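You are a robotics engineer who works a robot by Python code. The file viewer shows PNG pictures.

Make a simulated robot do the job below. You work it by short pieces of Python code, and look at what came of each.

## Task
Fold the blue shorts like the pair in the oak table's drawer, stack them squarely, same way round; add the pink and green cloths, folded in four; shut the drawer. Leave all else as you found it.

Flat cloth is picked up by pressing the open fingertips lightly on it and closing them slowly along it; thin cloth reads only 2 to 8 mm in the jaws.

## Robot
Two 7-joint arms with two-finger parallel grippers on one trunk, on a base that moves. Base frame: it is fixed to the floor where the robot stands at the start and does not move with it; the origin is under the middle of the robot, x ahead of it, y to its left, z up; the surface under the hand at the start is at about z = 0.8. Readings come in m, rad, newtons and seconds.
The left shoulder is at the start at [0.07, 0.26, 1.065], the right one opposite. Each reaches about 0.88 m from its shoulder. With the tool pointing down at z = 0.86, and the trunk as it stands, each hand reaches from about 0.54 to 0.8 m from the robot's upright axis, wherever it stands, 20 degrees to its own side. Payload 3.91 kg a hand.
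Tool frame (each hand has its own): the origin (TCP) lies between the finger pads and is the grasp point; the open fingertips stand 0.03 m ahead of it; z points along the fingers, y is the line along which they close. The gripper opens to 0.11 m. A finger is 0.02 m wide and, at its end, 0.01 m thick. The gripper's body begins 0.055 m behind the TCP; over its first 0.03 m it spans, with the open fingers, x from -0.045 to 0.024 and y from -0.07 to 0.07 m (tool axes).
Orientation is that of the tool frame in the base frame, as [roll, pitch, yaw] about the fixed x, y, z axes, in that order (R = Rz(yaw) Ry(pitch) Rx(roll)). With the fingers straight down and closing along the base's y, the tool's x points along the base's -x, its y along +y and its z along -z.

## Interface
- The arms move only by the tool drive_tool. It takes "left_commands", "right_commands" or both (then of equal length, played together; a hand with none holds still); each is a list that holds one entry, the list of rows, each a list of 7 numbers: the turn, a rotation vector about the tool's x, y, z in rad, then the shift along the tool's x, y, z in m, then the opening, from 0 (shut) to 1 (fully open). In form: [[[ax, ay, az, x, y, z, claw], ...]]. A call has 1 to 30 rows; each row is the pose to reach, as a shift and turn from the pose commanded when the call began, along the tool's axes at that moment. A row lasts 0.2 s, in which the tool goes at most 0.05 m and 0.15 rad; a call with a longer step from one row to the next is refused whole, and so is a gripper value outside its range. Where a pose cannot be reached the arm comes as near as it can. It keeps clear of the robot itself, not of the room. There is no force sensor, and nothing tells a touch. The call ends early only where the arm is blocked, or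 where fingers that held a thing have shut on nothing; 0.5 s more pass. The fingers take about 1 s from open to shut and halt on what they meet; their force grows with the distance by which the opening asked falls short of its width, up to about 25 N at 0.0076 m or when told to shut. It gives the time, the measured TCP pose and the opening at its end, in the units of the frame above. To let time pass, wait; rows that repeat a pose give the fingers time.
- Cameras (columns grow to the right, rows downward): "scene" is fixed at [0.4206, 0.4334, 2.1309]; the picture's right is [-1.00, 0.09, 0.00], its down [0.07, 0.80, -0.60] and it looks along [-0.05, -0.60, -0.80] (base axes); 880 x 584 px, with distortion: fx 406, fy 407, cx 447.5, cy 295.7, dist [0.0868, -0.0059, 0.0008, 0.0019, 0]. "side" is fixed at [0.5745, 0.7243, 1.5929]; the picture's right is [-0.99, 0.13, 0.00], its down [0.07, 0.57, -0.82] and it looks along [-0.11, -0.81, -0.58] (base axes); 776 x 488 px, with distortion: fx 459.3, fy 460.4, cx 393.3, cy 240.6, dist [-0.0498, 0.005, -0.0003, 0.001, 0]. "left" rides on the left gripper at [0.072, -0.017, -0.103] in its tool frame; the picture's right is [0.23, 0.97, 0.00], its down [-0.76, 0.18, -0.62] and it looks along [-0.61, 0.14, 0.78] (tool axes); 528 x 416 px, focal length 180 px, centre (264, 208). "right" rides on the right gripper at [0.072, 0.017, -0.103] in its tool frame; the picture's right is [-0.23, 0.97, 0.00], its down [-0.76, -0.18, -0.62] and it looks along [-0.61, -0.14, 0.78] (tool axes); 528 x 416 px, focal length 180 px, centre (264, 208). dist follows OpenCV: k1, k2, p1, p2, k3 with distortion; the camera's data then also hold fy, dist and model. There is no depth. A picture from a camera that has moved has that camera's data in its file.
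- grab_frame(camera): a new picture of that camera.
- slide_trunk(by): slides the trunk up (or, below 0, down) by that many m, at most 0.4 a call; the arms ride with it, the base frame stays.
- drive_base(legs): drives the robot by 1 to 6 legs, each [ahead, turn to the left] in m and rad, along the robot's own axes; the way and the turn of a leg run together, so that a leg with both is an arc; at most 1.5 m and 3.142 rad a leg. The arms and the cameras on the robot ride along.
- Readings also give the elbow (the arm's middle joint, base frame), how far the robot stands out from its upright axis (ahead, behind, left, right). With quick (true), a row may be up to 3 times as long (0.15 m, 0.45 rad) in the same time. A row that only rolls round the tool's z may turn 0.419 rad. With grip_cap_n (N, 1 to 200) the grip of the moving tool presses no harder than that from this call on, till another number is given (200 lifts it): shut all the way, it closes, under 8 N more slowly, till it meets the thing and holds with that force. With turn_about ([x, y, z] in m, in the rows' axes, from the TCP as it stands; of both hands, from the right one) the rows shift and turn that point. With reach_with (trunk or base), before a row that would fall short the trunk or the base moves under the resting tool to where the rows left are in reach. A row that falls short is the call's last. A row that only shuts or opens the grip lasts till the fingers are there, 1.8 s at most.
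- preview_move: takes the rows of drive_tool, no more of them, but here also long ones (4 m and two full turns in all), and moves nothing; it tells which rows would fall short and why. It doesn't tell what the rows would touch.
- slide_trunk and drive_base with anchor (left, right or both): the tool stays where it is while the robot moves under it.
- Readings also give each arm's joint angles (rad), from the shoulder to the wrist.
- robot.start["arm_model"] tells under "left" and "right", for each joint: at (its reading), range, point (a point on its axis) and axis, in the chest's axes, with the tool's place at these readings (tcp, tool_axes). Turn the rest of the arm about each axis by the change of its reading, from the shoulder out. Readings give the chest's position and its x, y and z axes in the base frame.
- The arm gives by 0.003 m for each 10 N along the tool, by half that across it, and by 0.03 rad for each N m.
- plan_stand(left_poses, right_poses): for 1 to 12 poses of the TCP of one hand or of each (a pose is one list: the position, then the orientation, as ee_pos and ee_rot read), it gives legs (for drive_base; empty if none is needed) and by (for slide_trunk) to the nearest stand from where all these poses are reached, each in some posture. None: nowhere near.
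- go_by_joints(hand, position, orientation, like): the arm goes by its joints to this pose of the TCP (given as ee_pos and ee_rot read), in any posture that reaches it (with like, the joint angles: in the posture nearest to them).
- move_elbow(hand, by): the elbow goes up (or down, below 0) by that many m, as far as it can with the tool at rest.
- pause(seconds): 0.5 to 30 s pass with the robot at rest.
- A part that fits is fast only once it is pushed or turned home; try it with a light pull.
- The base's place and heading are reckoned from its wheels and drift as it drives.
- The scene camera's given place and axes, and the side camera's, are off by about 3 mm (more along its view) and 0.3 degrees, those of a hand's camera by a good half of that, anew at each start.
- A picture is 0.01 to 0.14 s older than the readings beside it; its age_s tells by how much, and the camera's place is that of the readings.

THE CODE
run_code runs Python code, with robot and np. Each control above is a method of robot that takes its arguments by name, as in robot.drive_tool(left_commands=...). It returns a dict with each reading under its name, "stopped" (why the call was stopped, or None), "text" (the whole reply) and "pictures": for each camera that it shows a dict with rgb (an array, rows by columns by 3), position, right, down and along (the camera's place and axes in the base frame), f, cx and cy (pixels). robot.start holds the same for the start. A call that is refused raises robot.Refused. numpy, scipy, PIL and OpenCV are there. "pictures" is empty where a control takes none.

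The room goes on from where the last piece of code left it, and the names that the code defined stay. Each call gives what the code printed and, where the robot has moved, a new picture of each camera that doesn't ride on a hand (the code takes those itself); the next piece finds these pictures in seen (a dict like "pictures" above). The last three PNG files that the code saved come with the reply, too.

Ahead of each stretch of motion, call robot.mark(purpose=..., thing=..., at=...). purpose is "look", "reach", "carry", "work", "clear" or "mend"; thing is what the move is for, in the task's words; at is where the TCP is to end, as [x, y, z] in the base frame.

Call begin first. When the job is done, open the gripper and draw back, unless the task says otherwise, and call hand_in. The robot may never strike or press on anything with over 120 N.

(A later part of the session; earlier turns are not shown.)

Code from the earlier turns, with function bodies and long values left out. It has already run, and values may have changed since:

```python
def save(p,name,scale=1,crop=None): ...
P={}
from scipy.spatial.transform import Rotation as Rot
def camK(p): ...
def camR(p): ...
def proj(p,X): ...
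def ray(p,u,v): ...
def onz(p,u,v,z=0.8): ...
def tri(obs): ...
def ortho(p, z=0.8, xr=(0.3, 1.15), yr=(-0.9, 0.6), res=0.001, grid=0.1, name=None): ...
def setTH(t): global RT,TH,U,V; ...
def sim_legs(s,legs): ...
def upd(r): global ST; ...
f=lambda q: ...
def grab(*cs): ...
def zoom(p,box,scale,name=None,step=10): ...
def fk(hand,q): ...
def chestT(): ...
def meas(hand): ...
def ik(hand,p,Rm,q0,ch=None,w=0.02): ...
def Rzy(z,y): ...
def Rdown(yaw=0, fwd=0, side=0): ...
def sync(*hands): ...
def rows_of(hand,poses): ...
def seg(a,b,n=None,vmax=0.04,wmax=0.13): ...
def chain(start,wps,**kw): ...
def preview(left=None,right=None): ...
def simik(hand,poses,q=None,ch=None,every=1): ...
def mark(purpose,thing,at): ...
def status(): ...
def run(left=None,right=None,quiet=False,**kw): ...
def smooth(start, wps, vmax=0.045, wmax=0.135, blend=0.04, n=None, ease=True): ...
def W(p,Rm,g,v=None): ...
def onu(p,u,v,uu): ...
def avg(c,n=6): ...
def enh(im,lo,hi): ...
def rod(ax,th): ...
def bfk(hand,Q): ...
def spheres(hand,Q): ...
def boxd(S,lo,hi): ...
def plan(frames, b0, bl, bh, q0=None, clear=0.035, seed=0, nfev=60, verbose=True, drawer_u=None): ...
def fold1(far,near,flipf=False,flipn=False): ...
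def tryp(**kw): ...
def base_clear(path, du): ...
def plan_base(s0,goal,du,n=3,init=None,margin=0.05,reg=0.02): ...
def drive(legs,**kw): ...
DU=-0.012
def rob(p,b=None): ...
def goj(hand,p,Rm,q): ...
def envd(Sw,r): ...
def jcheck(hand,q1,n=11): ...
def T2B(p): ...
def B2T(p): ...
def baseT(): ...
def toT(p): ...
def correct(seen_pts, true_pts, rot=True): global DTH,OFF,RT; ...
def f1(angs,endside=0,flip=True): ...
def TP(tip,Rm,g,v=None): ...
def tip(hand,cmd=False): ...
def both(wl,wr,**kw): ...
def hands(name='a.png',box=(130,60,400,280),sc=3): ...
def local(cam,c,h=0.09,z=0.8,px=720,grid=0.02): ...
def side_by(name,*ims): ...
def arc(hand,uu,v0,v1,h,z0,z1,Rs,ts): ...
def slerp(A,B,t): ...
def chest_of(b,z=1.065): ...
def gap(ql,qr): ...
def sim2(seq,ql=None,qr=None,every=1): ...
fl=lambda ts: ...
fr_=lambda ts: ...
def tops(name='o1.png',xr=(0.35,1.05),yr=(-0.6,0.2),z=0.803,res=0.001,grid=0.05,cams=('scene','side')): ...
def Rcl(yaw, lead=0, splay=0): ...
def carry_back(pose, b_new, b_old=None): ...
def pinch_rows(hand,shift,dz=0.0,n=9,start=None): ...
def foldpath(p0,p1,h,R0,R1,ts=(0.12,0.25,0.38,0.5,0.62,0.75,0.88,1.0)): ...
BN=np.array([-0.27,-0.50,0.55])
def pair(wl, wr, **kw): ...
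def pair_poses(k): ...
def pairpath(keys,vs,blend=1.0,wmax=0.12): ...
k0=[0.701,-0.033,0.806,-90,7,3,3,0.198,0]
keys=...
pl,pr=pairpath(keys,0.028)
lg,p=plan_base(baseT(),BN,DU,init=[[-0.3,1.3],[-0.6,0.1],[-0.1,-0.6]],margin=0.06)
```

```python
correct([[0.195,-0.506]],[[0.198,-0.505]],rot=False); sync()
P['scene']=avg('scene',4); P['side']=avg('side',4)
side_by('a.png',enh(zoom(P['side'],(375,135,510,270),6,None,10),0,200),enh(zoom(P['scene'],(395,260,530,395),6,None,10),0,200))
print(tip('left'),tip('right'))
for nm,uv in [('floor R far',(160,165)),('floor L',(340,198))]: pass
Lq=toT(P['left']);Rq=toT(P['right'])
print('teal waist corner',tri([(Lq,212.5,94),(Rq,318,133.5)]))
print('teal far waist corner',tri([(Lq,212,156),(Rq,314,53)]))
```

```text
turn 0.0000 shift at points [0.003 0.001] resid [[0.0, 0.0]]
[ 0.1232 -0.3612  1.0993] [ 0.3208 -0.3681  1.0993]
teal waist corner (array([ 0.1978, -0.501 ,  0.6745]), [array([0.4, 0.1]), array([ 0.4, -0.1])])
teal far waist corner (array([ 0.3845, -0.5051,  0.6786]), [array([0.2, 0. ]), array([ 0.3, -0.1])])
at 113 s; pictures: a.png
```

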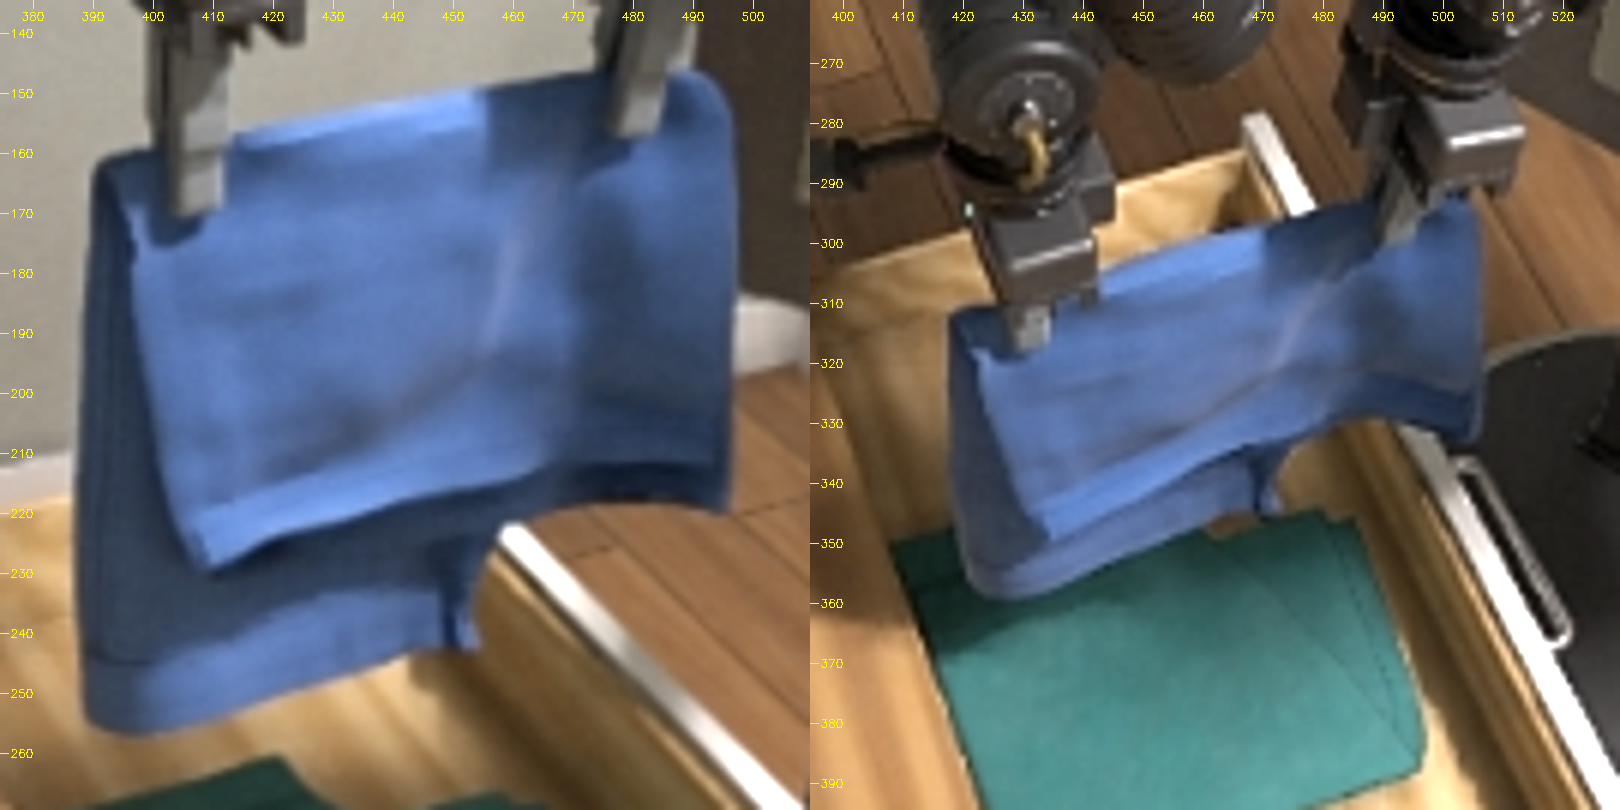

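```python
SC=toT(P['scene']);SD=toT(P['side'])
for nm,a,c in [('R fingertip',(407,170),(431,318)),('L fingertip',(480,157.5),(492,300)),('top far corner',(390.5,162),(418,312)),('top near corner',(494,149),(505,293)),
               ('hem inner corner',(409.5,229.5),(433.5,349.5)),('hem outer corner',(495.5,220),(504.5,333.5)),('waist far bottom',(390,255),(422,358)),('waist near bottom',(454,243),(473,345))]:
    print(nm,*tri([(SD,*a),(SC,*c)]))
```

```text
R fingertip [ 0.3274 -0.3575  1.0954] [array([0.8, 0.1]), array([-0.6, -0.1])]
L fingertip [ 0.1235 -0.3567  1.0913] [array([0.8, 0.1]), array([-0.6, -0.2])]
top far corner [ 0.3603 -0.3814  1.1119] [array([0.7, 0.1]), array([-0.6, -0.1])]
top near corner [ 0.0807 -0.3586  1.1063] [array([1.4, 0.2]), array([-1.1, -0.3])]
hem inner corner [ 0.3297 -0.335   0.939 ] [array([-0., -0.]), array([ 0., -0.])]
hem outer corner [ 0.072  -0.3244  0.9092] [array([0.4, 0.1]), array([-0.3, -0.1])]
waist far bottom [ 0.3663 -0.3703  0.8433] [array([1. , 0.2]), array([-0.8, -0.2])]
waist near bottom [ 0.1752 -0.3583  0.8375] [array([1. , 0.2]), array([-0.8, -0.2])]
at 113 s; pictures: none, as the robot has not moved
```

```python
def pairkey():
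    a,c=tip('left'),tip('right'); d=c-a; return (a+c)/2,np.degrees(np.arctan2(d[1],d[0])),np.linalg.norm(d)
c,phi,sp=pairkey(); print(c,phi,sp)
k0=[*c,phi,0,8,0,sp,0]
CU=0.241; ZT=0.683
def laykeys(v0,lead0,sl):
    return [k0,[CU,v0,1.02,-1.4,lead0,sl,-3,sp,0],[CU,v0,0.945,-1.4,lead0,sl,-5,sp,0],[CU,v0+0.025,ZT+0.205,-1.4,-18,sl,-6,sp,0],[CU,-0.445,ZT+0.168,-1.4,-18,sl,-8,sp,0],[CU,-0.38,ZT+0.142,-1.4,-18,10,-10,sp,0],
      [CU,-0.322,ZT+0.10,-1.4,-18,10,-14,sp,0],[CU,-0.285,ZT+0.05,-1.4,-18,10,-18,sp,0],[CU,-0.264,ZT+0.02,-1.4,-16,10,-20,sp,0]]
for v0,l0,sl in [(-0.54,-20,10),(-0.54,-22,18),(-0.52,-20,14)]:
    ks=laykeys(v0,l0,sl); pl,pr=pairpath(ks,0.03); print(v0,l0,sl); sim2([(a,c_,None) for a,c_ in zip(pl,pr)],every=4); tryp(left=pl,right=pr)
```

```text
[ 0.222  -0.3647  1.0993] -2.0020896729795106 0.19766751456789303
-0.54 -20 10
0 L [ 2.52 -0.15 -1.7   1.48 -1.25  0.83  2.75] 0.000 R [ 2.5   0.05 -2.54  1.19 -1.23  1.16 -0.14] 0.000 gap 0.038
4 L [ 2.31 -0.24 -1.51  1.48 -1.17  0.62  2.97] 0.000 R [ 2.5   0.19 -2.54  1.46 -1.36  0.93 -0.21] 0.000 gap 0.048
8 L [ 1.97 -0.37 -1.33  1.48 -1.3   0.27  2.97] 0.000 R [ 2.42  0.33 -2.5   1.7  -1.36  0.66 -0.05] 0.000 gap 0.067
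12 L [ 1.76 -0.27 -1.46  1.64 -1.27  0.08  2.95] 0.000 R [ 2.21  0.3  -2.43  1.72 -1.23  0.48  0.17] 0.000 gap 0.070
16 L [ 1.65 -0.02 -1.53  1.78 -1.24  0.03  2.8 ] 0.000 R [ 2.03  0.04 -2.42  1.42 -1.21  0.5   0.22] 0.000 gap 0.053
20 L [ 1.52  0.18 -1.63  1.77 -1.15 -0.04  2.55] 0.000 R [ 1.8  -0.23 -2.52  1.04 -1.19  0.49  0.24] 0.000 gap 0.021
23 L [ 1.46  0.22 -1.7   1.71 -1.11 -0.09  2.44] 0.000 R [ 1.64 -0.32 -2.54  0.8  -1.21  0.42  0.2 ] 0.000 gap 0.009
24 every row is in reach
-0.54 -22 18
0 L [ 2.52 -0.15 -1.7   1.48 -1.25  0.83  2.76] 0.000 R [ 2.5   0.05 -2.54  1.19 -1.23  1.16 -0.14] 0.000 gap 0.038
4 L [ 2.21 -0.22 -1.35  1.56 -1.3   0.43  2.97] 0.000 R [ 2.49  0.17 -2.53  1.44 -1.4   0.93 -0.23] 0.000 gap 0.064
8 L [ 1.82 -0.36 -1.18  1.61 -1.44 -0.    2.97] 0.000 R [ 2.4   0.31 -2.51  1.68 -1.38  0.67 -0.07] 0.000 gap 0.085
12 L [ 1.63 -0.27 -1.33  1.75 -1.43 -0.17  2.96] 0.000 R [ 2.21  0.3  -2.43  1.72 -1.23  0.48  0.17] 0.000 gap 0.095
16 L [ 1.52 -0.03 -1.36  1.77 -1.43 -0.07  2.76] 0.000 R [ 2.03  0.04 -2.42  1.42 -1.21  0.5   0.22] 0.000 gap 0.053
20 L [ 1.39  0.17 -1.43  1.74 -1.35 -0.12  2.49] 0.000 R [ 1.8  -0.23 -2.52  1.04 -1.19  0.49  0.24] 0.000 gap 0.019
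23 L [ 1.33  0.22 -1.48  1.68 -1.3  -0.18  2.37] 0.000 R [ 1.64 -0.32 -2.54  0.8  -1.21  0.42  0.2 ] 0.000 gap 0.006
24 every row is in reach
-0.52 -20 14
0 L [ 2.52 -0.15 -1.7   1.48 -1.25  0.83  2.75] 0.000 R [ 2.5   0.05 -2.54  1.19 -1.23  1.16 -0.14] 0.000 gap 0.038
4 L [ 2.24 -0.22 -1.42  1.54 -1.24  0.5   2.97] 0.000 R [ 2.48  0.17 -2.54  1.44 -1.37  0.93 -0.21] 0.000 gap 0.057
8 L [ 1.86 -0.32 -1.27  1.6  -1.37  0.11  2.97] 0.000 R [ 2.37  0.3  -2.49  1.68 -1.33  0.65 -0.01] 0.000 gap 0.080
12 L [ 1.67 -0.2  -1.4   1.75 -1.35 -0.06  2.93] 0.000 R [ 2.16  0.23 -2.43  1.65 -1.21  0.48  0.2 ] 0.000 gap 0.080
16 L [ 1.56  0.04 -1.47  1.78 -1.32 -0.02  2.72] 0.000 R [ 1.98 -0.04 -2.44  1.33 -1.2   0.5   0.23] 0.000 gap 0.045
20 L [ 1.42  0.21 -1.56  1.73 -1.22 -0.1   2.45] 0.000 R [ 1.72 -0.29 -2.54  0.91 -1.2   0.46  0.22] 0.000 gap 0.014
22 L [ 1.39  0.22 -1.59  1.7  -1.2  -0.13  2.4 ] 0.000 R [ 1.64 -0.32 -2.54  0.8  -1.21  0.42  0.2 ] 0.000 gap 0.008
23 every row is in reach
at 113 s; pictures: scene, side
```

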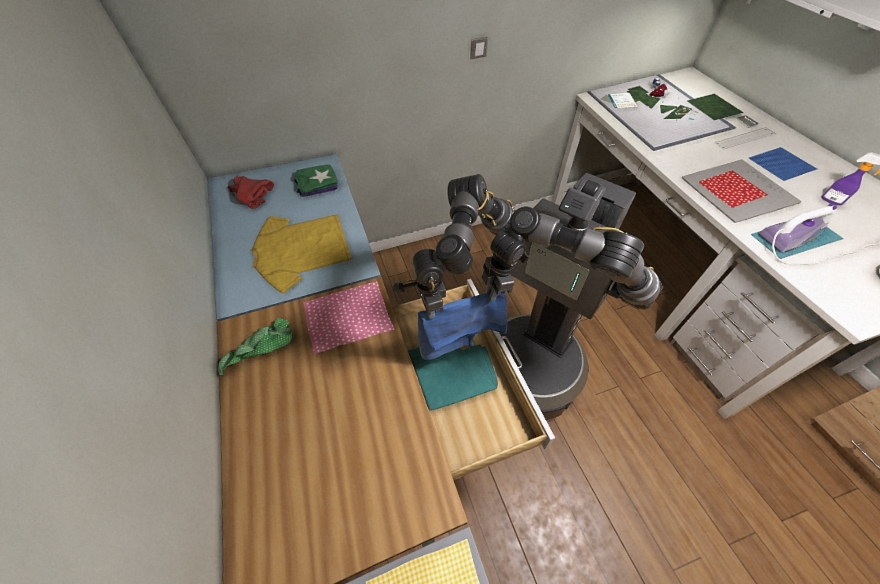

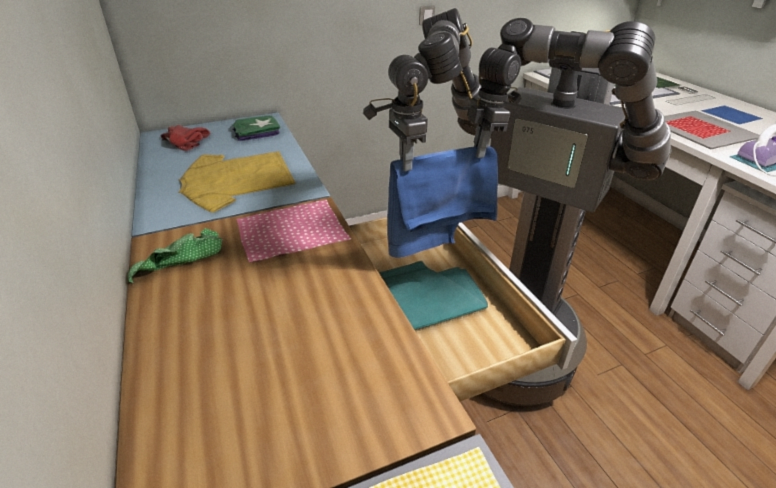

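```python
ks=[k0,[CU,-0.54,1.02,-1.4,-20,10,-3,sp,0],[CU,-0.545,0.945,-1.4,-20,10,-5,sp,0],[CU,-0.52,ZT+0.205,-1.4,-18,10,-6,sp,0],[CU,-0.45,ZT+0.168,-1.4,-18,10,-7,sp,0],[CU,-0.385,ZT+0.142,-1.4,-18,9,-8,sp,0],
      [CU,-0.322,ZT+0.10,-1.4,-17,9,-10,sp,0],[CU,-0.285,ZT+0.05,-1.4,-14,9,-12,sp,0],[CU,-0.264,ZT+0.02,-1.4,-10,9,-13,sp,0],[CU,-0.215,ZT+0.025,-1.4,2,9,-13,sp,0.3]]
pl,pr=pairpath(ks,0.03); sim2([(a,c_,None) for a,c_ in zip(pl,pr)],every=4); tryp(left=pl,right=pr)
pl,pr=pairpath(ks[:6],[0.03,0.022,0.02,0.022,0.022])
if tryp(left=pl,right=pr):
    mark('carry','the blue shorts',[0.34,-0.264,0.73]); run(left=pl,right=pr)
    grab(); hands('b.png',box=(60,20,460,300),sc=2)
    side_by('a.png',enh(zoom(P['side'],(370,210,505,345),6,None,10),0,220),enh(zoom(P['scene'],(390,290,525,425),6,None,10),0,220))
```

```text
0 L [ 2.52 -0.15 -1.7   1.48 -1.25  0.83  2.75] 0.000 R [ 2.5   0.05 -2.54  1.19 -1.23  1.16 -0.14] 0.000 gap 0.038
4 L [ 2.31 -0.24 -1.51  1.48 -1.17  0.63  2.97] 0.000 R [ 2.5   0.19 -2.54  1.46 -1.36  0.93 -0.2 ] 0.000 gap 0.048
8 L [ 1.98 -0.37 -1.33  1.48 -1.29  0.27  2.97] 0.001 R [ 2.42  0.34 -2.5   1.71 -1.36  0.66 -0.06] 0.000 gap 0.067
12 L [ 1.76 -0.29 -1.45  1.63 -1.28  0.08  2.95] 0.000 R [ 2.22  0.31 -2.44  1.73 -1.23  0.48  0.17] 0.000 gap 0.071
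16 L [ 1.66 -0.04 -1.53  1.76 -1.25  0.04  2.81] 0.000 R [ 2.03  0.06 -2.42  1.42 -1.21  0.52  0.19] 0.000 gap 0.057
20 L [ 1.55  0.13 -1.64  1.76 -1.2  -0.03  2.6 ] 0.000 R [ 1.83 -0.17 -2.48  1.07 -1.15  0.54  0.19] 0.000 gap 0.040
24 L [ 1.56  0.12 -1.79  1.7  -1.29 -0.19  2.58] 0.000 R [ 1.72 -0.15 -2.39  1.02 -0.93  0.32  0.27] 0.000 gap 0.034
25 L [ 1.56  0.11 -1.79  1.7  -1.3  -0.19  2.59] 0.000 R [ 1.72 -0.14 -2.39  1.02 -0.91  0.31  0.27] 0.000 gap 0.035
26 every row is in reach
22 every row is in reach
left p=[ 0.1384 -0.3728  0.8531] dp=[ 0.0004  0.0004 -0.0001] drot=[ 0.005 -0.002 -0.003] open=0.0078 q=[ 1.72 -0.03 -1.62  1.78 -1.14  0.09  2.82]
right p=[ 0.3356 -0.3779  0.853 ] dp=[-0.0005  0.0002 -0.0003] drot=[ 0.002  0.002 -0.003] open=0.0078 q=[ 2.01  0.05 -2.39  1.39 -1.24  0.52  0.18]
t=118.3 base=[-0.277 -0.495  0.542] chest z=1.065 stopped=None
at 118 s; pictures: scene, side, b.png, a.png
```

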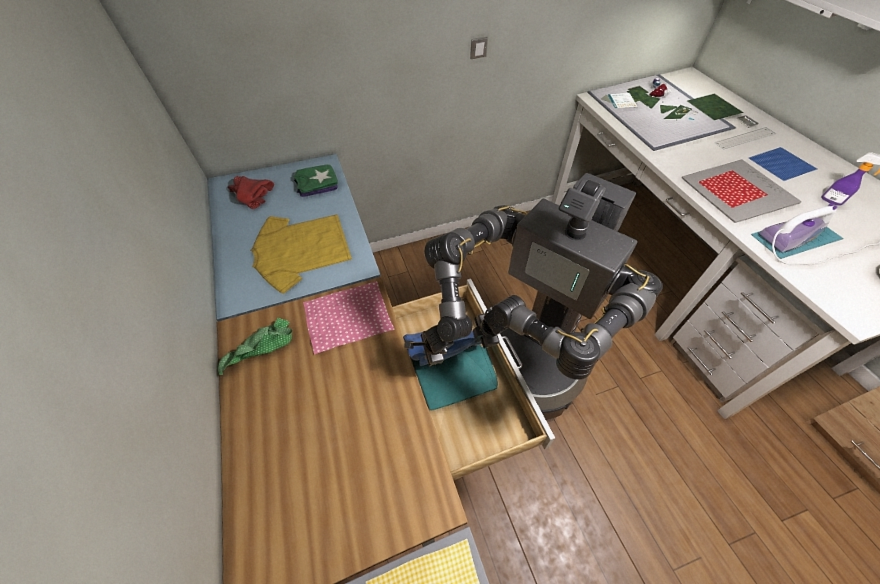

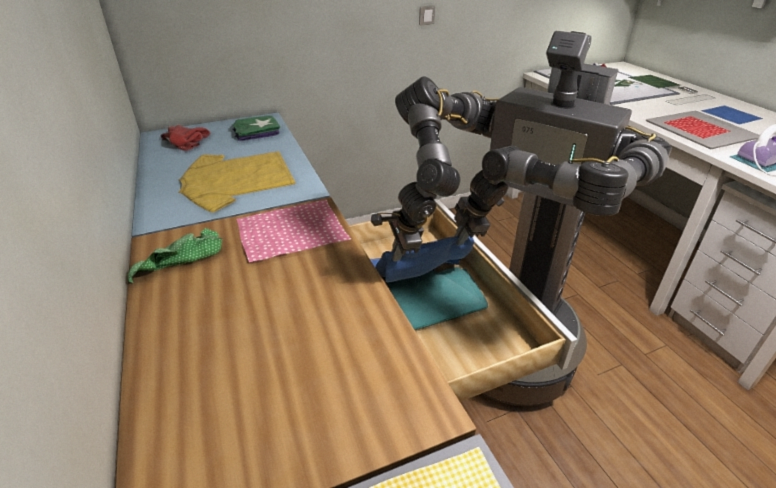

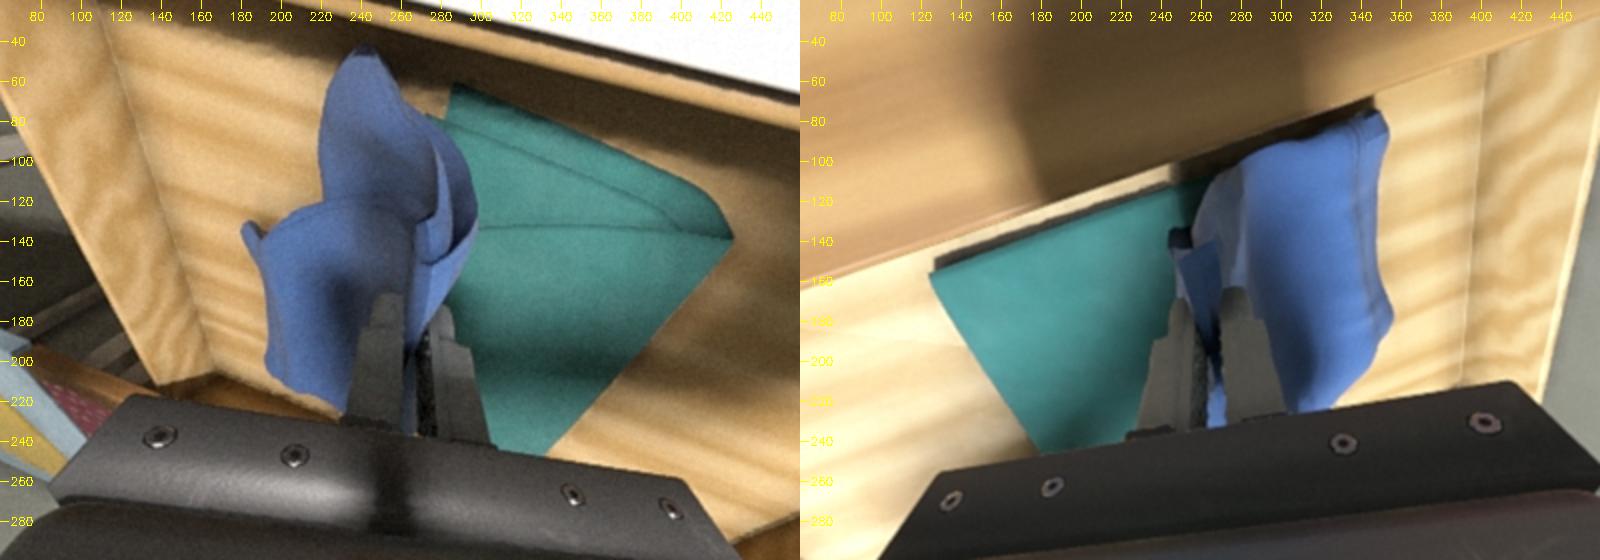

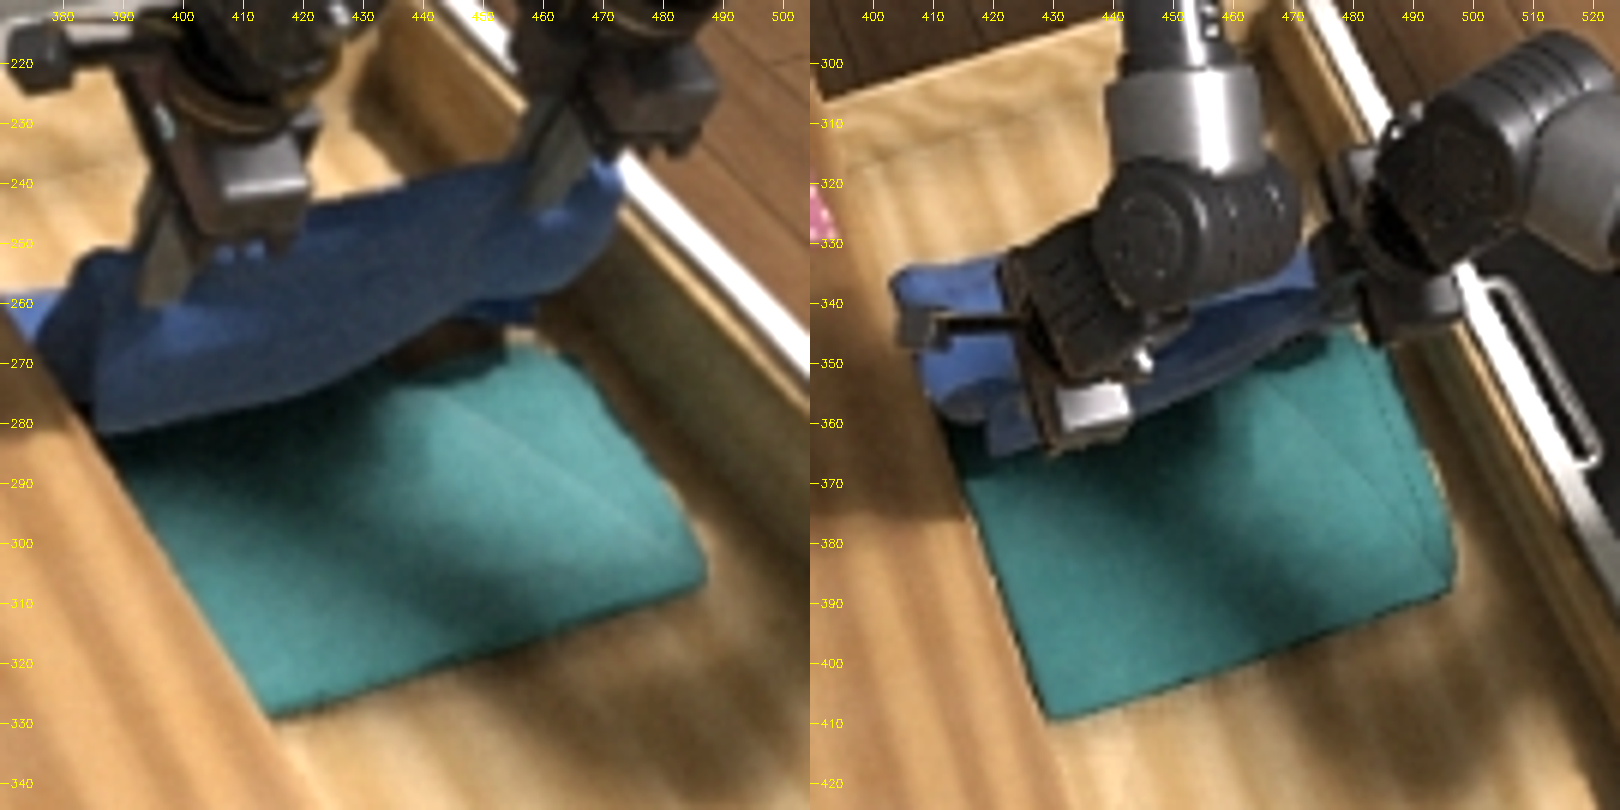

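```python
Lq=toT(P['left']);Rq=toT(P['right'])
print('waist far corner',onz(Rq,348,75,0.685),onz(Rq,353,85,0.69),' teal far edge',onz(Rq,125,157,0.683),onz(Rq,255,112,0.683))
print('waist near',tri([(Lq,182,131),(Rq,356,178)]),'hem corner',onz(Lq,240,43,0.678),'teal hem corner',onz(Lq,286,62,0.675))
pl,pr=pairpath(ks[5:9],[0.018,0.016,0.012])
if tryp(left=pl,right=pr):
    run(left=pl,right=pr)
    grab(); hands('b.png',box=(60,20,460,300),sc=2)
    tops('o2.png',cams=('left','right'),xr=(0.0,0.5),yr=(-0.65,-0.1),z=0.69,res=0.0008)
    tops('o1.png',xr=(0.0,0.5),yr=(-0.65,-0.1),z=0.69,res=0.0008)
```

```text
waist far corner [ 0.3878 -0.5758  0.685 ] [ 0.3734 -0.5795  0.69  ]  teal far edge [ 0.3861 -0.2428  0.683 ] [ 0.3837 -0.4269  0.683 ]
waist near (array([ 0.2154, -0.5828,  0.6804]), [array([-1.1, -0. ]), array([-1.,  0.])]) hem corner [ 0.0778 -0.475   0.678 ] teal hem corner [ 0.0848 -0.4159  0.675 ]
13 every row is in reach
left p=[ 0.1379 -0.2568  0.734 ] dp=[ 0.0002 -0.0005  0.0018] drot=[-0.009 -0.002  0.002] open=0.0087 q=[ 1.56  0.14 -1.83  1.72 -1.08 -0.08  2.55]
right p=[ 0.3323 -0.2622  0.7348] dp=[-0.001  -0.0011  0.003 ] drot=[-0.01  -0.002  0.001] open=0.0082 q=[ 1.66 -0.18 -2.31  0.87 -1.23  0.33  0.09]
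t=121.4 base=[-0.277 -0.495  0.542] chest z=1.065 stopped=None
at 122 s; pictures: scene, side, b.png, o2.png, o1.png
```

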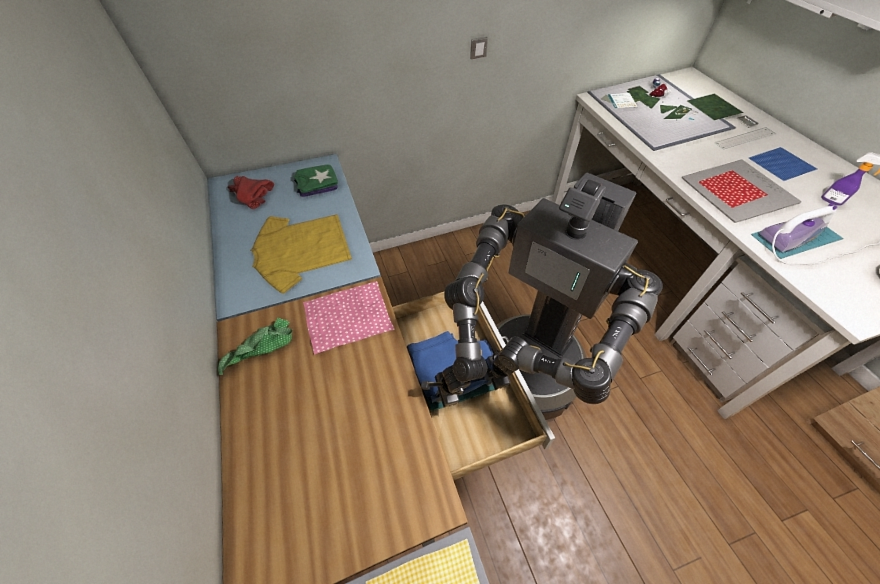

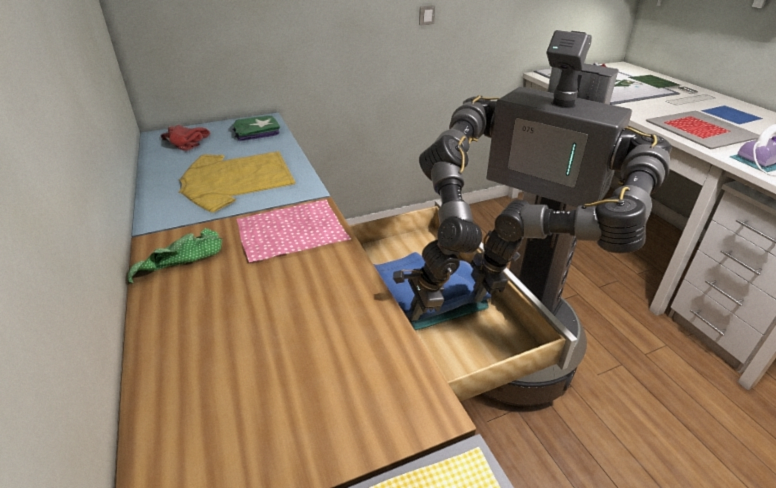

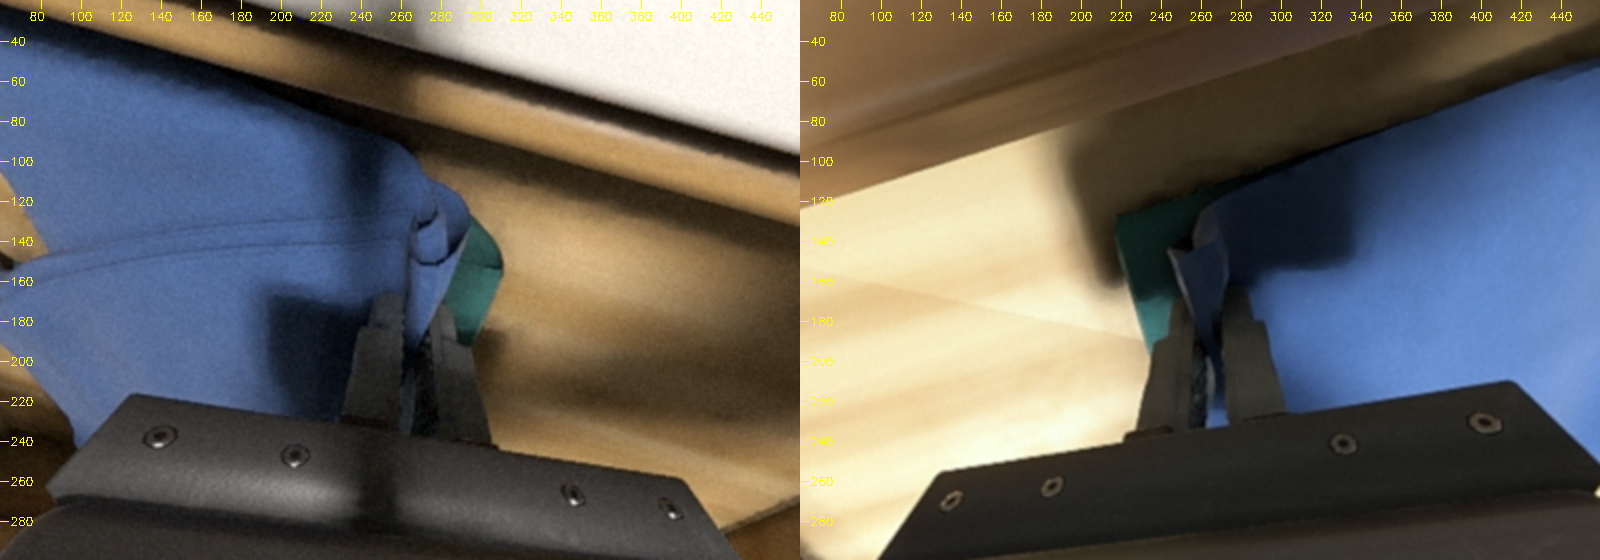

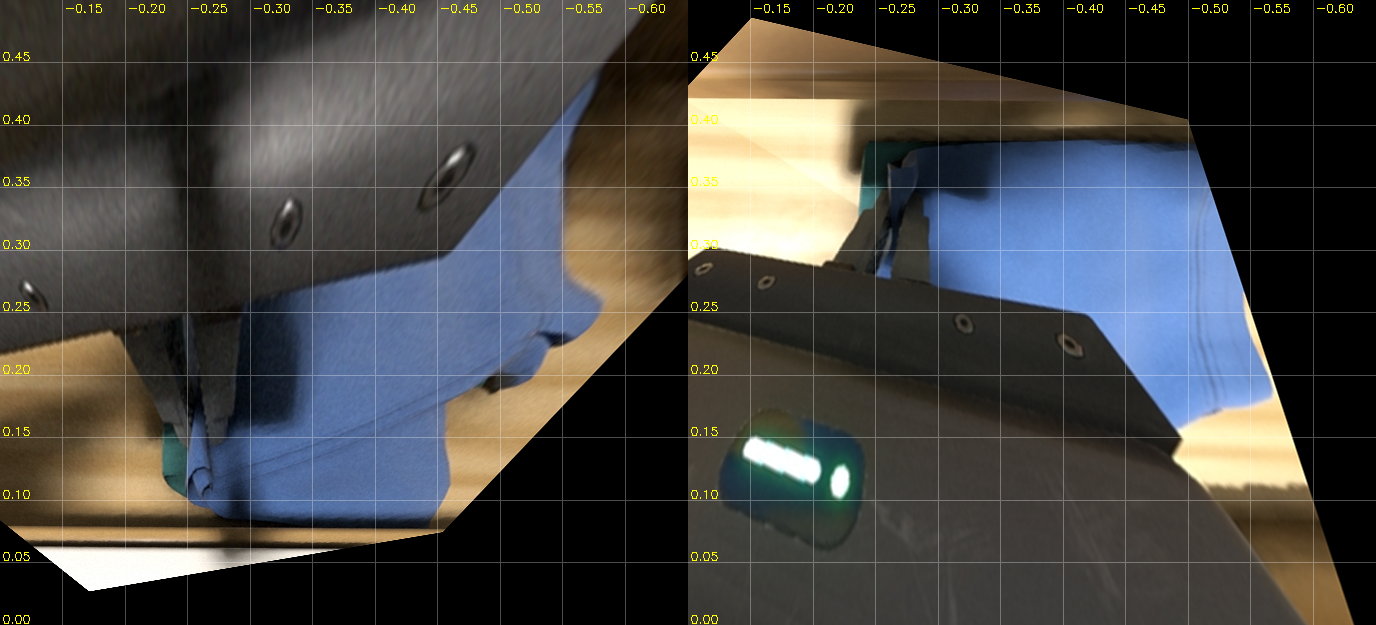

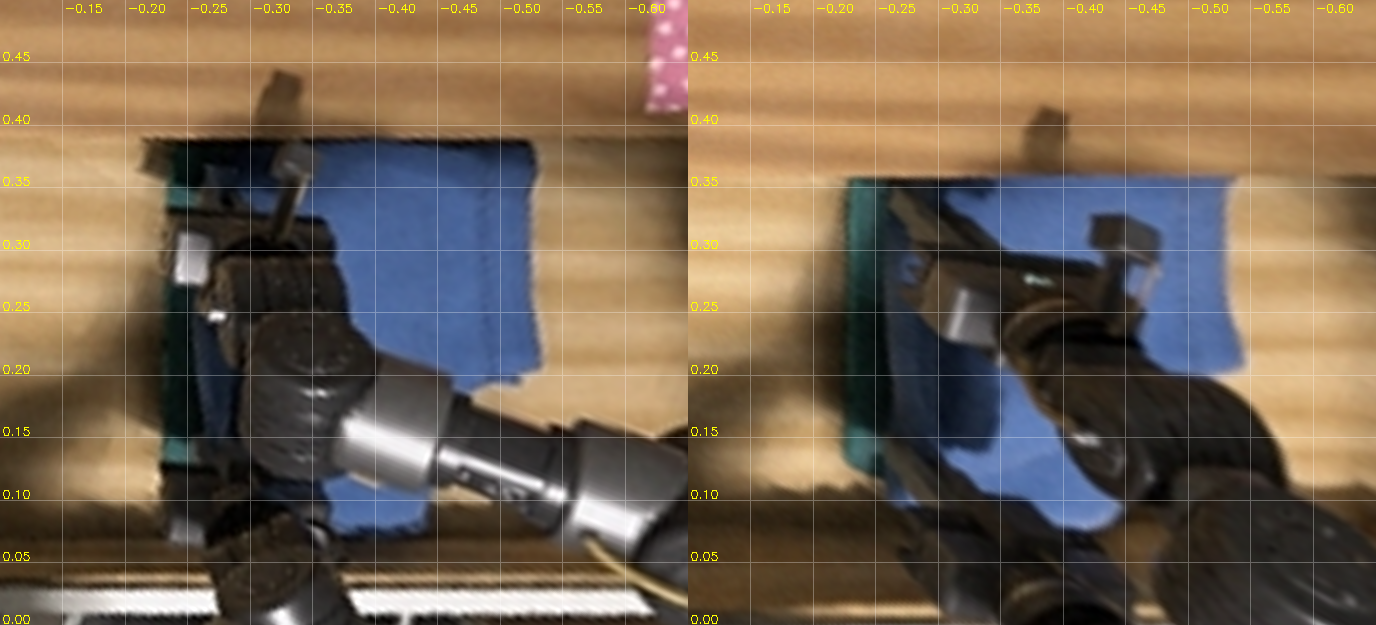

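```python
k1=ks[8]
kk=[k1,[CU+0.002,-0.251,0.708,-1.4,-8,9,-13,sp,0],[CU+0.002,-0.24,0.709,-1.4,-5,9,-13,sp,0.28],[CU+0.002,-0.205,0.712,-1.4,4,9,-13,sp,0.33],[CU-0.005,-0.195,0.80,-1.4,6,9,-13,sp,0.4]]
pl,pr=pairpath(kk,[0.005,0.005,0.014,0.03],blend=0.5)
if tryp(left=pl,right=pr):
    mark('clear','the blue shorts',pr[-1][0]); run(left=pl,right=pr)
    grab(); hands('b.png',box=(0,0,528,300),sc=2)
    tops('o1.png',xr=(0.0,0.5),yr=(-0.65,-0.1),z=0.70,res=0.0008)
```

```text
11 every row is in reach
left p=[ 0.1329 -0.1954  0.8296] dp=[0.0004 0.0002 0.0001] drot=[-0.002  0.    -0.004] open=0.0435 q=[ 1.87  0.1  -1.91  1.82 -1.23  0.03  2.72]
right p=[ 0.3282 -0.1997  0.8289] dp=[ 0.0002  0.0007 -0.0002] drot=[-0.002  0.002 -0.004] open=0.0445 q=[ 1.82 -0.07 -2.11  1.04 -1.12  0.25  0.15]
t=124.4 base=[-0.277 -0.495  0.542] chest z=1.065 stopped=None
at 124 s; pictures: scene, side, o1.png
```

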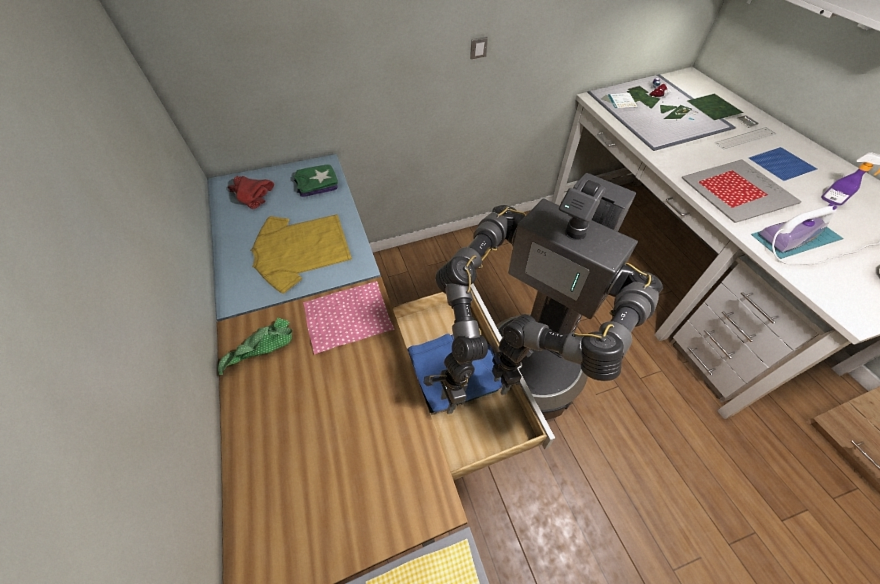

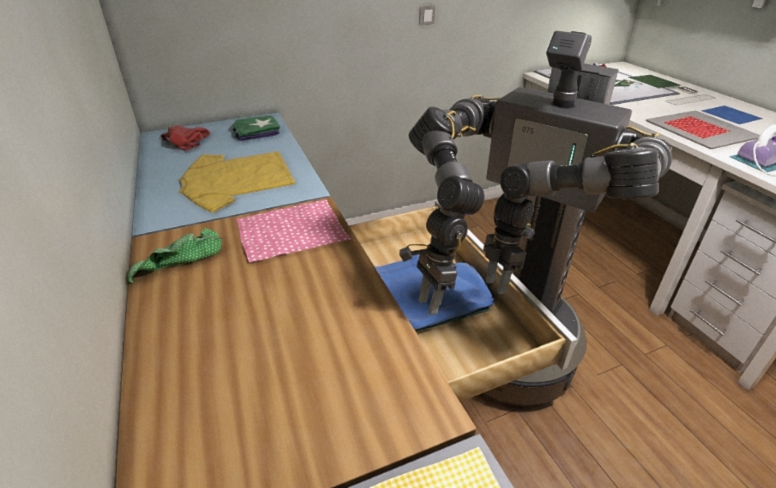

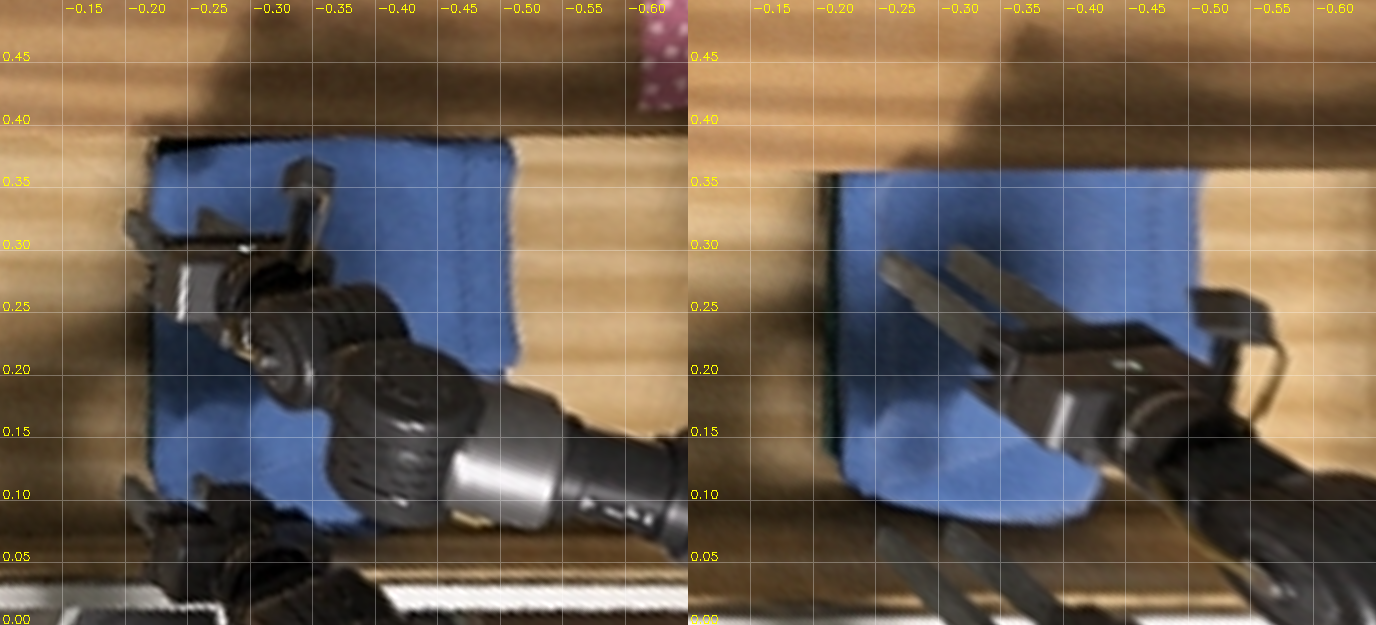

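```python
def pf(k,w):
    a,c=pair_poses(k); return {'left':(a[0]+0.03*a[1][:,2],a[1],w),'right':(c[0]+0.03*c[1][:,2],c[1],w)}
wp=[3,0.5,1.5]; we=[0.5,0.4,1.0]
fr=[pf([0.445,-0.675,0.803,-90,0,3,3,0.21,0],wp),pf([0.57,-0.675,0.91,-90,0,3,3,0.21,0],we),pf([0.73,-0.675,0.815,-90,0,3,3,0.21,0],we),
    pf([0.65,-0.57,0.803,0,0,25,5,0.11,0],wp),pf([0.65,-0.675,0.89,0,0,25,5,0.11,0],we),pf([0.65,-0.80,0.815,0,0,25,5,0.11,0],we),
    {'left':(np.array([0.65,-0.69,0.803]),Rdown(0,0,0),wp),'right':(np.array([0.7,-1.05,0.95]),Rdown(120,0,0),[.1,.1,.1])},
    {'left':(np.array([0.25,-0.31,0.72]),Rdown(0,0,0),we),'right':(np.array([0.7,-1.05,0.95]),Rdown(120,0,0),[.1,.1,.1])}]
qn={'left':np.array([2.0,0.1,-2.0,1.5,-1.2,0.3,2.0]),'right':np.array([2.0,0.2,-2.1,1.3,-1.2,0.4,0.5])}
s,inf,Q=plan(fr,[0.05,-0.9,0.6,1.07],[-0.2,-1.2,0.0,1.06],[0.16,-0.8,1.2,1.25],q0=qn,nfev=120,drawer_u=0.025)
print([x.min() for x in base_clear(s.x[None,:3],DU)])
tops('o1.png',xr=(0.35,1.1),yr=(-0.9,-0.45),z=0.803,res=0.0008)
```

```text
cost 0.070 base [ 0.151 -0.882  0.546  1.146] arm gap [0.111 0.12  0.112 0.046 0.063 0.056 0.239 0.38 ]
  left 0 err 0.000 z [-0.   -0.06 -1.  ] y [ 1. -0. -0.] q [ 1.92  0.17 -2.3   2.11 -0.77  0.01  1.25]
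  left 1 err 0.000 z [ 0.   -0.05 -1.  ] y [1. 0. 0.] q [ 2.1   0.03 -2.26  1.68 -0.8   0.48  1.11]
  left 2 err 0.000 z [ 0.18 -0.05 -0.98] y [0.98 0.02 0.18] q [ 1.78 -0.26 -2.47  0.96 -0.63  0.55  0.97]
  left 3 err 0.000 z [ 0.36 -0.   -0.93] y [0. 1. 0.] q [ 1.74  0.17 -2.08  1.82 -0.88 -0.28  2.62]
  left 4 err 0.000 z [ 0.39 -0.02 -0.92] y [ 0.01  1.   -0.02] q [ 1.8   0.   -1.79  1.9  -1.18 -0.24  2.9 ]
  left 5 err 0.000 z [ 0.32 -0.05 -0.95] y [ 0.03  1.   -0.04] q [ 1.56 -0.3  -1.74  1.62 -1.29 -0.33  2.9 ]
  left 6 err 0.000 z [ 0.09 -0.   -1.  ] y [ 0.  1. -0.] q [ 1.63 -0.26 -1.89  1.19 -1.22  0.1   2.49]
  left 7 err 0.000 z [-0.09  0.   -1.  ] y [-0.  1.  0.] q [ 1.65  1.05 -2.23  1.98 -1.09 -0.16  1.91]
  right 0 err 0.000 z [-0.    0.03 -1.  ] y [-1. -0.  0.] q [ 1.73 -0.01 -1.98  2.38 -1.16 -0.21  2.86]
  right 1 err 0.000 z [-0.01  0.04 -1.  ] y [-1.   -0.    0.01] q [ 2.01  0.35 -1.94  2.24 -1.12  0.17  2.4 ]
  right 2 err 0.000 z [-0.03  0.01 -1.  ] y [-1.   -0.01  0.03] q [ 1.83  0.4  -2.2   1.66 -1.01  0.23  1.77]
  right 3 err 0.000 z [ 0.  0. -1.] y [-0. -1. -0.] q [ 1.75 -0.24 -2.47  0.93 -0.83  0.66  0.33]
  right 4 err 0.000 z [-0.09 -0.   -1.  ] y [ 0. -1.  0.] q [ 1.97  0.11 -2.27  1.41 -0.95  0.58  0.3 ]
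  right 5 err 0.000 z [-0.11 -0.02 -0.99] y [-0.   -1.    0.02] q [ 1.89  0.4  -2.3   1.73 -0.92  0.3   0.27]
  right 6 err 0.000 z [-0.26 -0.13 -0.96] y [-0.71 -0.65  0.28] q [ 2.36  0.91 -2.47  2.   -1.37  0.57  0.68]
  right 7 err 0.000 z [-0.23 -0.05 -0.97] y [-0.79 -0.57  0.22] q [ 2.39  1.   -2.43  2.03 -1.37  0.53  0.79]
[np.float64(0.10440978540018253), np.float64(0.05533636818632326)]
at 124 s; pictures: o1.png
```

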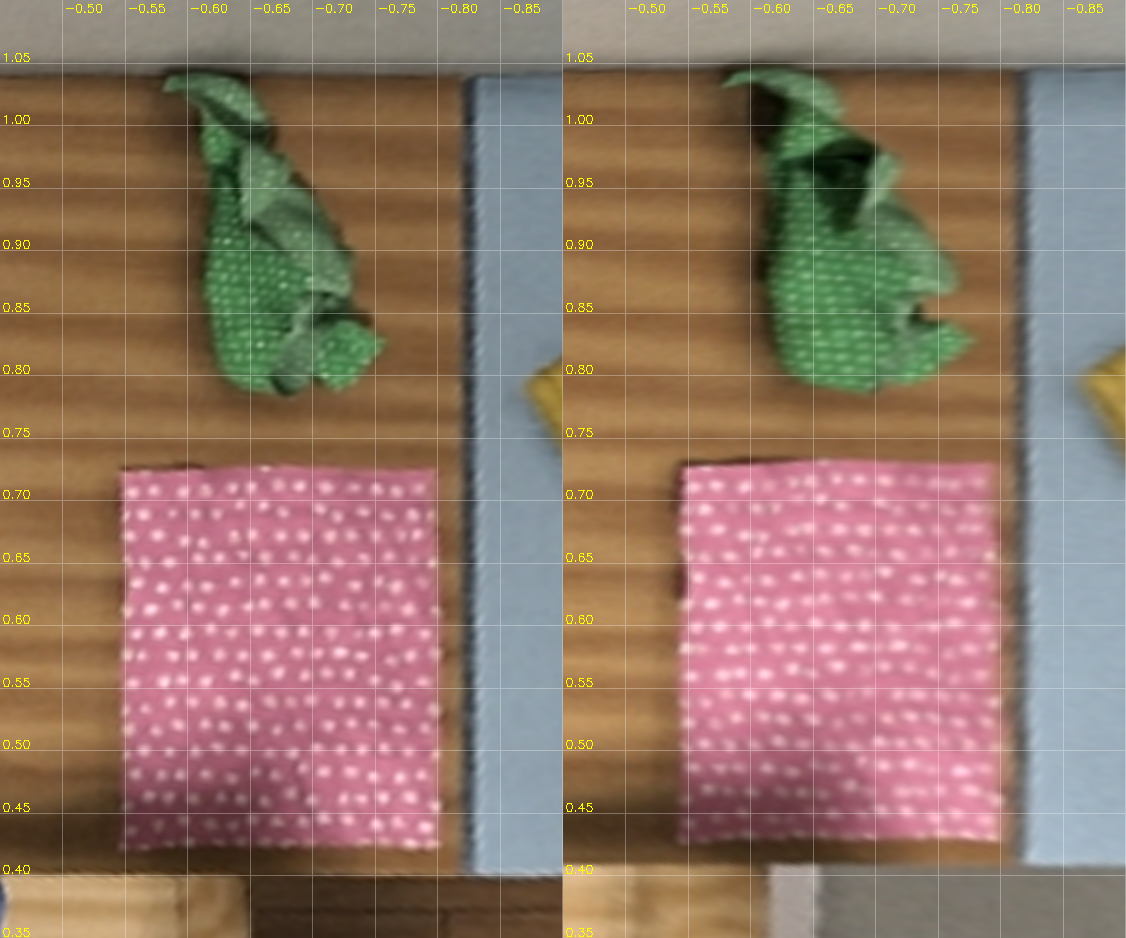

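```python
park={'right':(np.array([0.62,-1.05,0.95]),Rdown(120,0,0),[.1,.1,.1])}
def pinkframes(d1,d2):
    ua,ub=(0.445,0.73) if d1>0 else (0.70,0.415); uc=0.65 if d1>0 else 0.497
    va,vb=(-0.57,-0.81) if d2<0 else (-0.78,-0.54)
    return [pf([ua,-0.675,0.803,-90,0,3,3,0.21,0],wp),pf([0.57,-0.675,0.91,-90,0,3,3,0.21,0],we),pf([ub,-0.675,0.815,-90,0,3,3,0.21,0],we),
    pf([uc,va,0.803,0,0,22,8,0.11,0],wp),pf([uc,-0.675,0.89,0,0,22,8,0.11,0],we),pf([uc,vb,0.815,0,0,22,8,0.11,0],we),
    {'left':(np.array([uc,-0.68,0.803]),Rdown(0,0,0),wp),**park},{'left':(np.array([0.25,-0.31 if d2<0 else -0.43,0.72]),Rdown(0,0,0),we),**park}]
for d1,d2 in [(1,-1),(-1,-1),(1,1),(-1,1)]:
    print(d1,d2); s,inf,Q=plan(pinkframes(d1,d2),[0.05,-0.9,0.6,1.07],[-0.2,-1.2,0.0,1.06],[0.1,-0.8,1.2,1.08],q0=qn,nfev=120,drawer_u=0.025,verbose=False)
    print(s.cost,s.x[:4]); print(np.round(Q[:6,0],1)); print(np.round(Q[:6,1],1))
```

```text
1 -1
0.07776749714128625 [ 0.1    -0.8234  0.4086  1.08  ]
[[ 2.1  0.1 -2.3  2.1 -0.7  0.2  1.5]
 [ 2.2  0.  -2.3  1.6 -0.8  0.6  1.2]
 [ 1.9 -0.2 -2.5  0.9 -0.6  0.7  1.1]
 [ 1.9  0.2 -2.   1.8 -1.  -0.2  2.8]
 [ 1.9 -0.  -1.7  1.7 -1.3 -0.   2.9]
 [ 1.7 -0.3 -1.6  1.5 -1.3 -0.2  2.9]]
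[[ 2.   0.1 -2.   2.4 -1.   0.   2.6]
 [ 2.2  0.4 -2.   2.1 -1.1  0.4  2.1]
 [ 1.9  0.3 -2.2  1.5 -1.1  0.4  1.5]
 [ 1.8 -0.3 -2.5  0.8 -0.9  0.8  0.1]
 [ 2.   0.  -2.3  1.2 -1.   0.8  0. ]
 [ 2.   0.3 -2.4  1.6 -0.9  0.6  0. ]]
-1 -1
0.12932729920225972 [ 0.1    -0.888   0.4734  1.08  ]
[[ 1.7 -0.3 -2.5  0.5 -0.9  1.   0.6]
 [ 2.1  0.1 -2.1  1.5 -1.1  0.6  0.9]
 [ 2.   0.3 -2.   2.2 -1.1  0.2  1.3]
 [ 1.8  0.4 -1.8  2.3 -1.3 -0.2  2.9]
 [ 1.8  0.3 -1.4  2.2 -1.4  0.2  2.9]
 [ 1.5  0.  -1.4  2.  -1.4 -0.   2.9]]
[[ 1.9  0.3 -2.1  1.5 -1.1  0.3  1.7]
 [ 2.1  0.3 -1.9  2.  -1.2  0.4  2.1]
 [ 1.9  0.1 -1.9  2.2 -1.1  0.2  2.6]
 [ 1.9 -0.3 -2.2  1.1 -1.   0.7  0.4]
 [ 2.1  0.  -2.   1.6 -1.1  0.6  0.5]
 [ 2.   0.4 -2.1  2.  -1.   0.4  0.5]]
1 1
0.08365657593232655 [ 0.1    -0.8527  0.4329  1.08  ]
[[ 2.1  0.2 -2.3  2.1 -0.8  0.2  1.4]
 [ 2.2  0.  -2.3  1.6 -0.8  0.6  1.1]
 [ 1.9 -0.2 -2.5  0.9 -0.7  0.7  1. ]
 [ 1.8 -0.3 -1.8  1.5 -1.3 -0.   2.9]
 [ 2.  -0.  -1.8  1.7 -1.2  0.   2.9]
 [ 1.9  0.2 -2.   1.8 -1.  -0.1  2.7]]
[[ 1.9  0.1 -1.9  2.4 -1.1  0.   2.6]
 [ 2.1  0.4 -1.9  2.1 -1.2  0.4  2.1]
 [ 1.9  0.3 -2.2  1.5 -1.1  0.4  1.6]
 [ 2.   0.2 -2.4  1.5 -0.8  0.6  0.1]
 [ 2.1 -0.  -2.4  1.1 -0.9  0.9  0.1]
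 [ 1.8 -0.3 -2.5  0.7 -0.7  0.8  0.2]]
-1 1
0.17048140721312738 [ 0.1    -0.9258  0.46    1.08  ]
[[ 1.7 -0.2 -2.5  0.5 -1.   0.9  0.5]
 [ 2.1  0.1 -2.2  1.4 -1.1  0.6  0.8]
 [ 2.   0.4 -2.1  2.1 -1.1  0.2  1.2]
 [ 1.8 -0.1 -1.8  1.8 -1.4  0.3  2.9]
 [ 1.9  0.4 -1.6  2.2 -1.3  0.2  2.9]
 [ 1.8  0.6 -1.8  2.3 -1.3 -0.2  2.7]]
[[ 2.   0.2 -2.3  1.5 -0.8  0.4  1.8]
 [ 2.2  0.2 -2.1  1.9 -0.9  0.5  2.2]
 [ 2.1 -0.1 -2.1  2.1 -0.8  0.2  2.6]
 [ 2.   0.1 -2.4  1.6 -0.5  0.8  0.5]
 [ 2.1 -0.1 -2.2  1.4 -0.8  0.8  0.6]
 [ 1.8 -0.3 -2.1  1.  -0.8  0.6  0.5]]
at 124 s; pictures: none, as the robot has not moved
```

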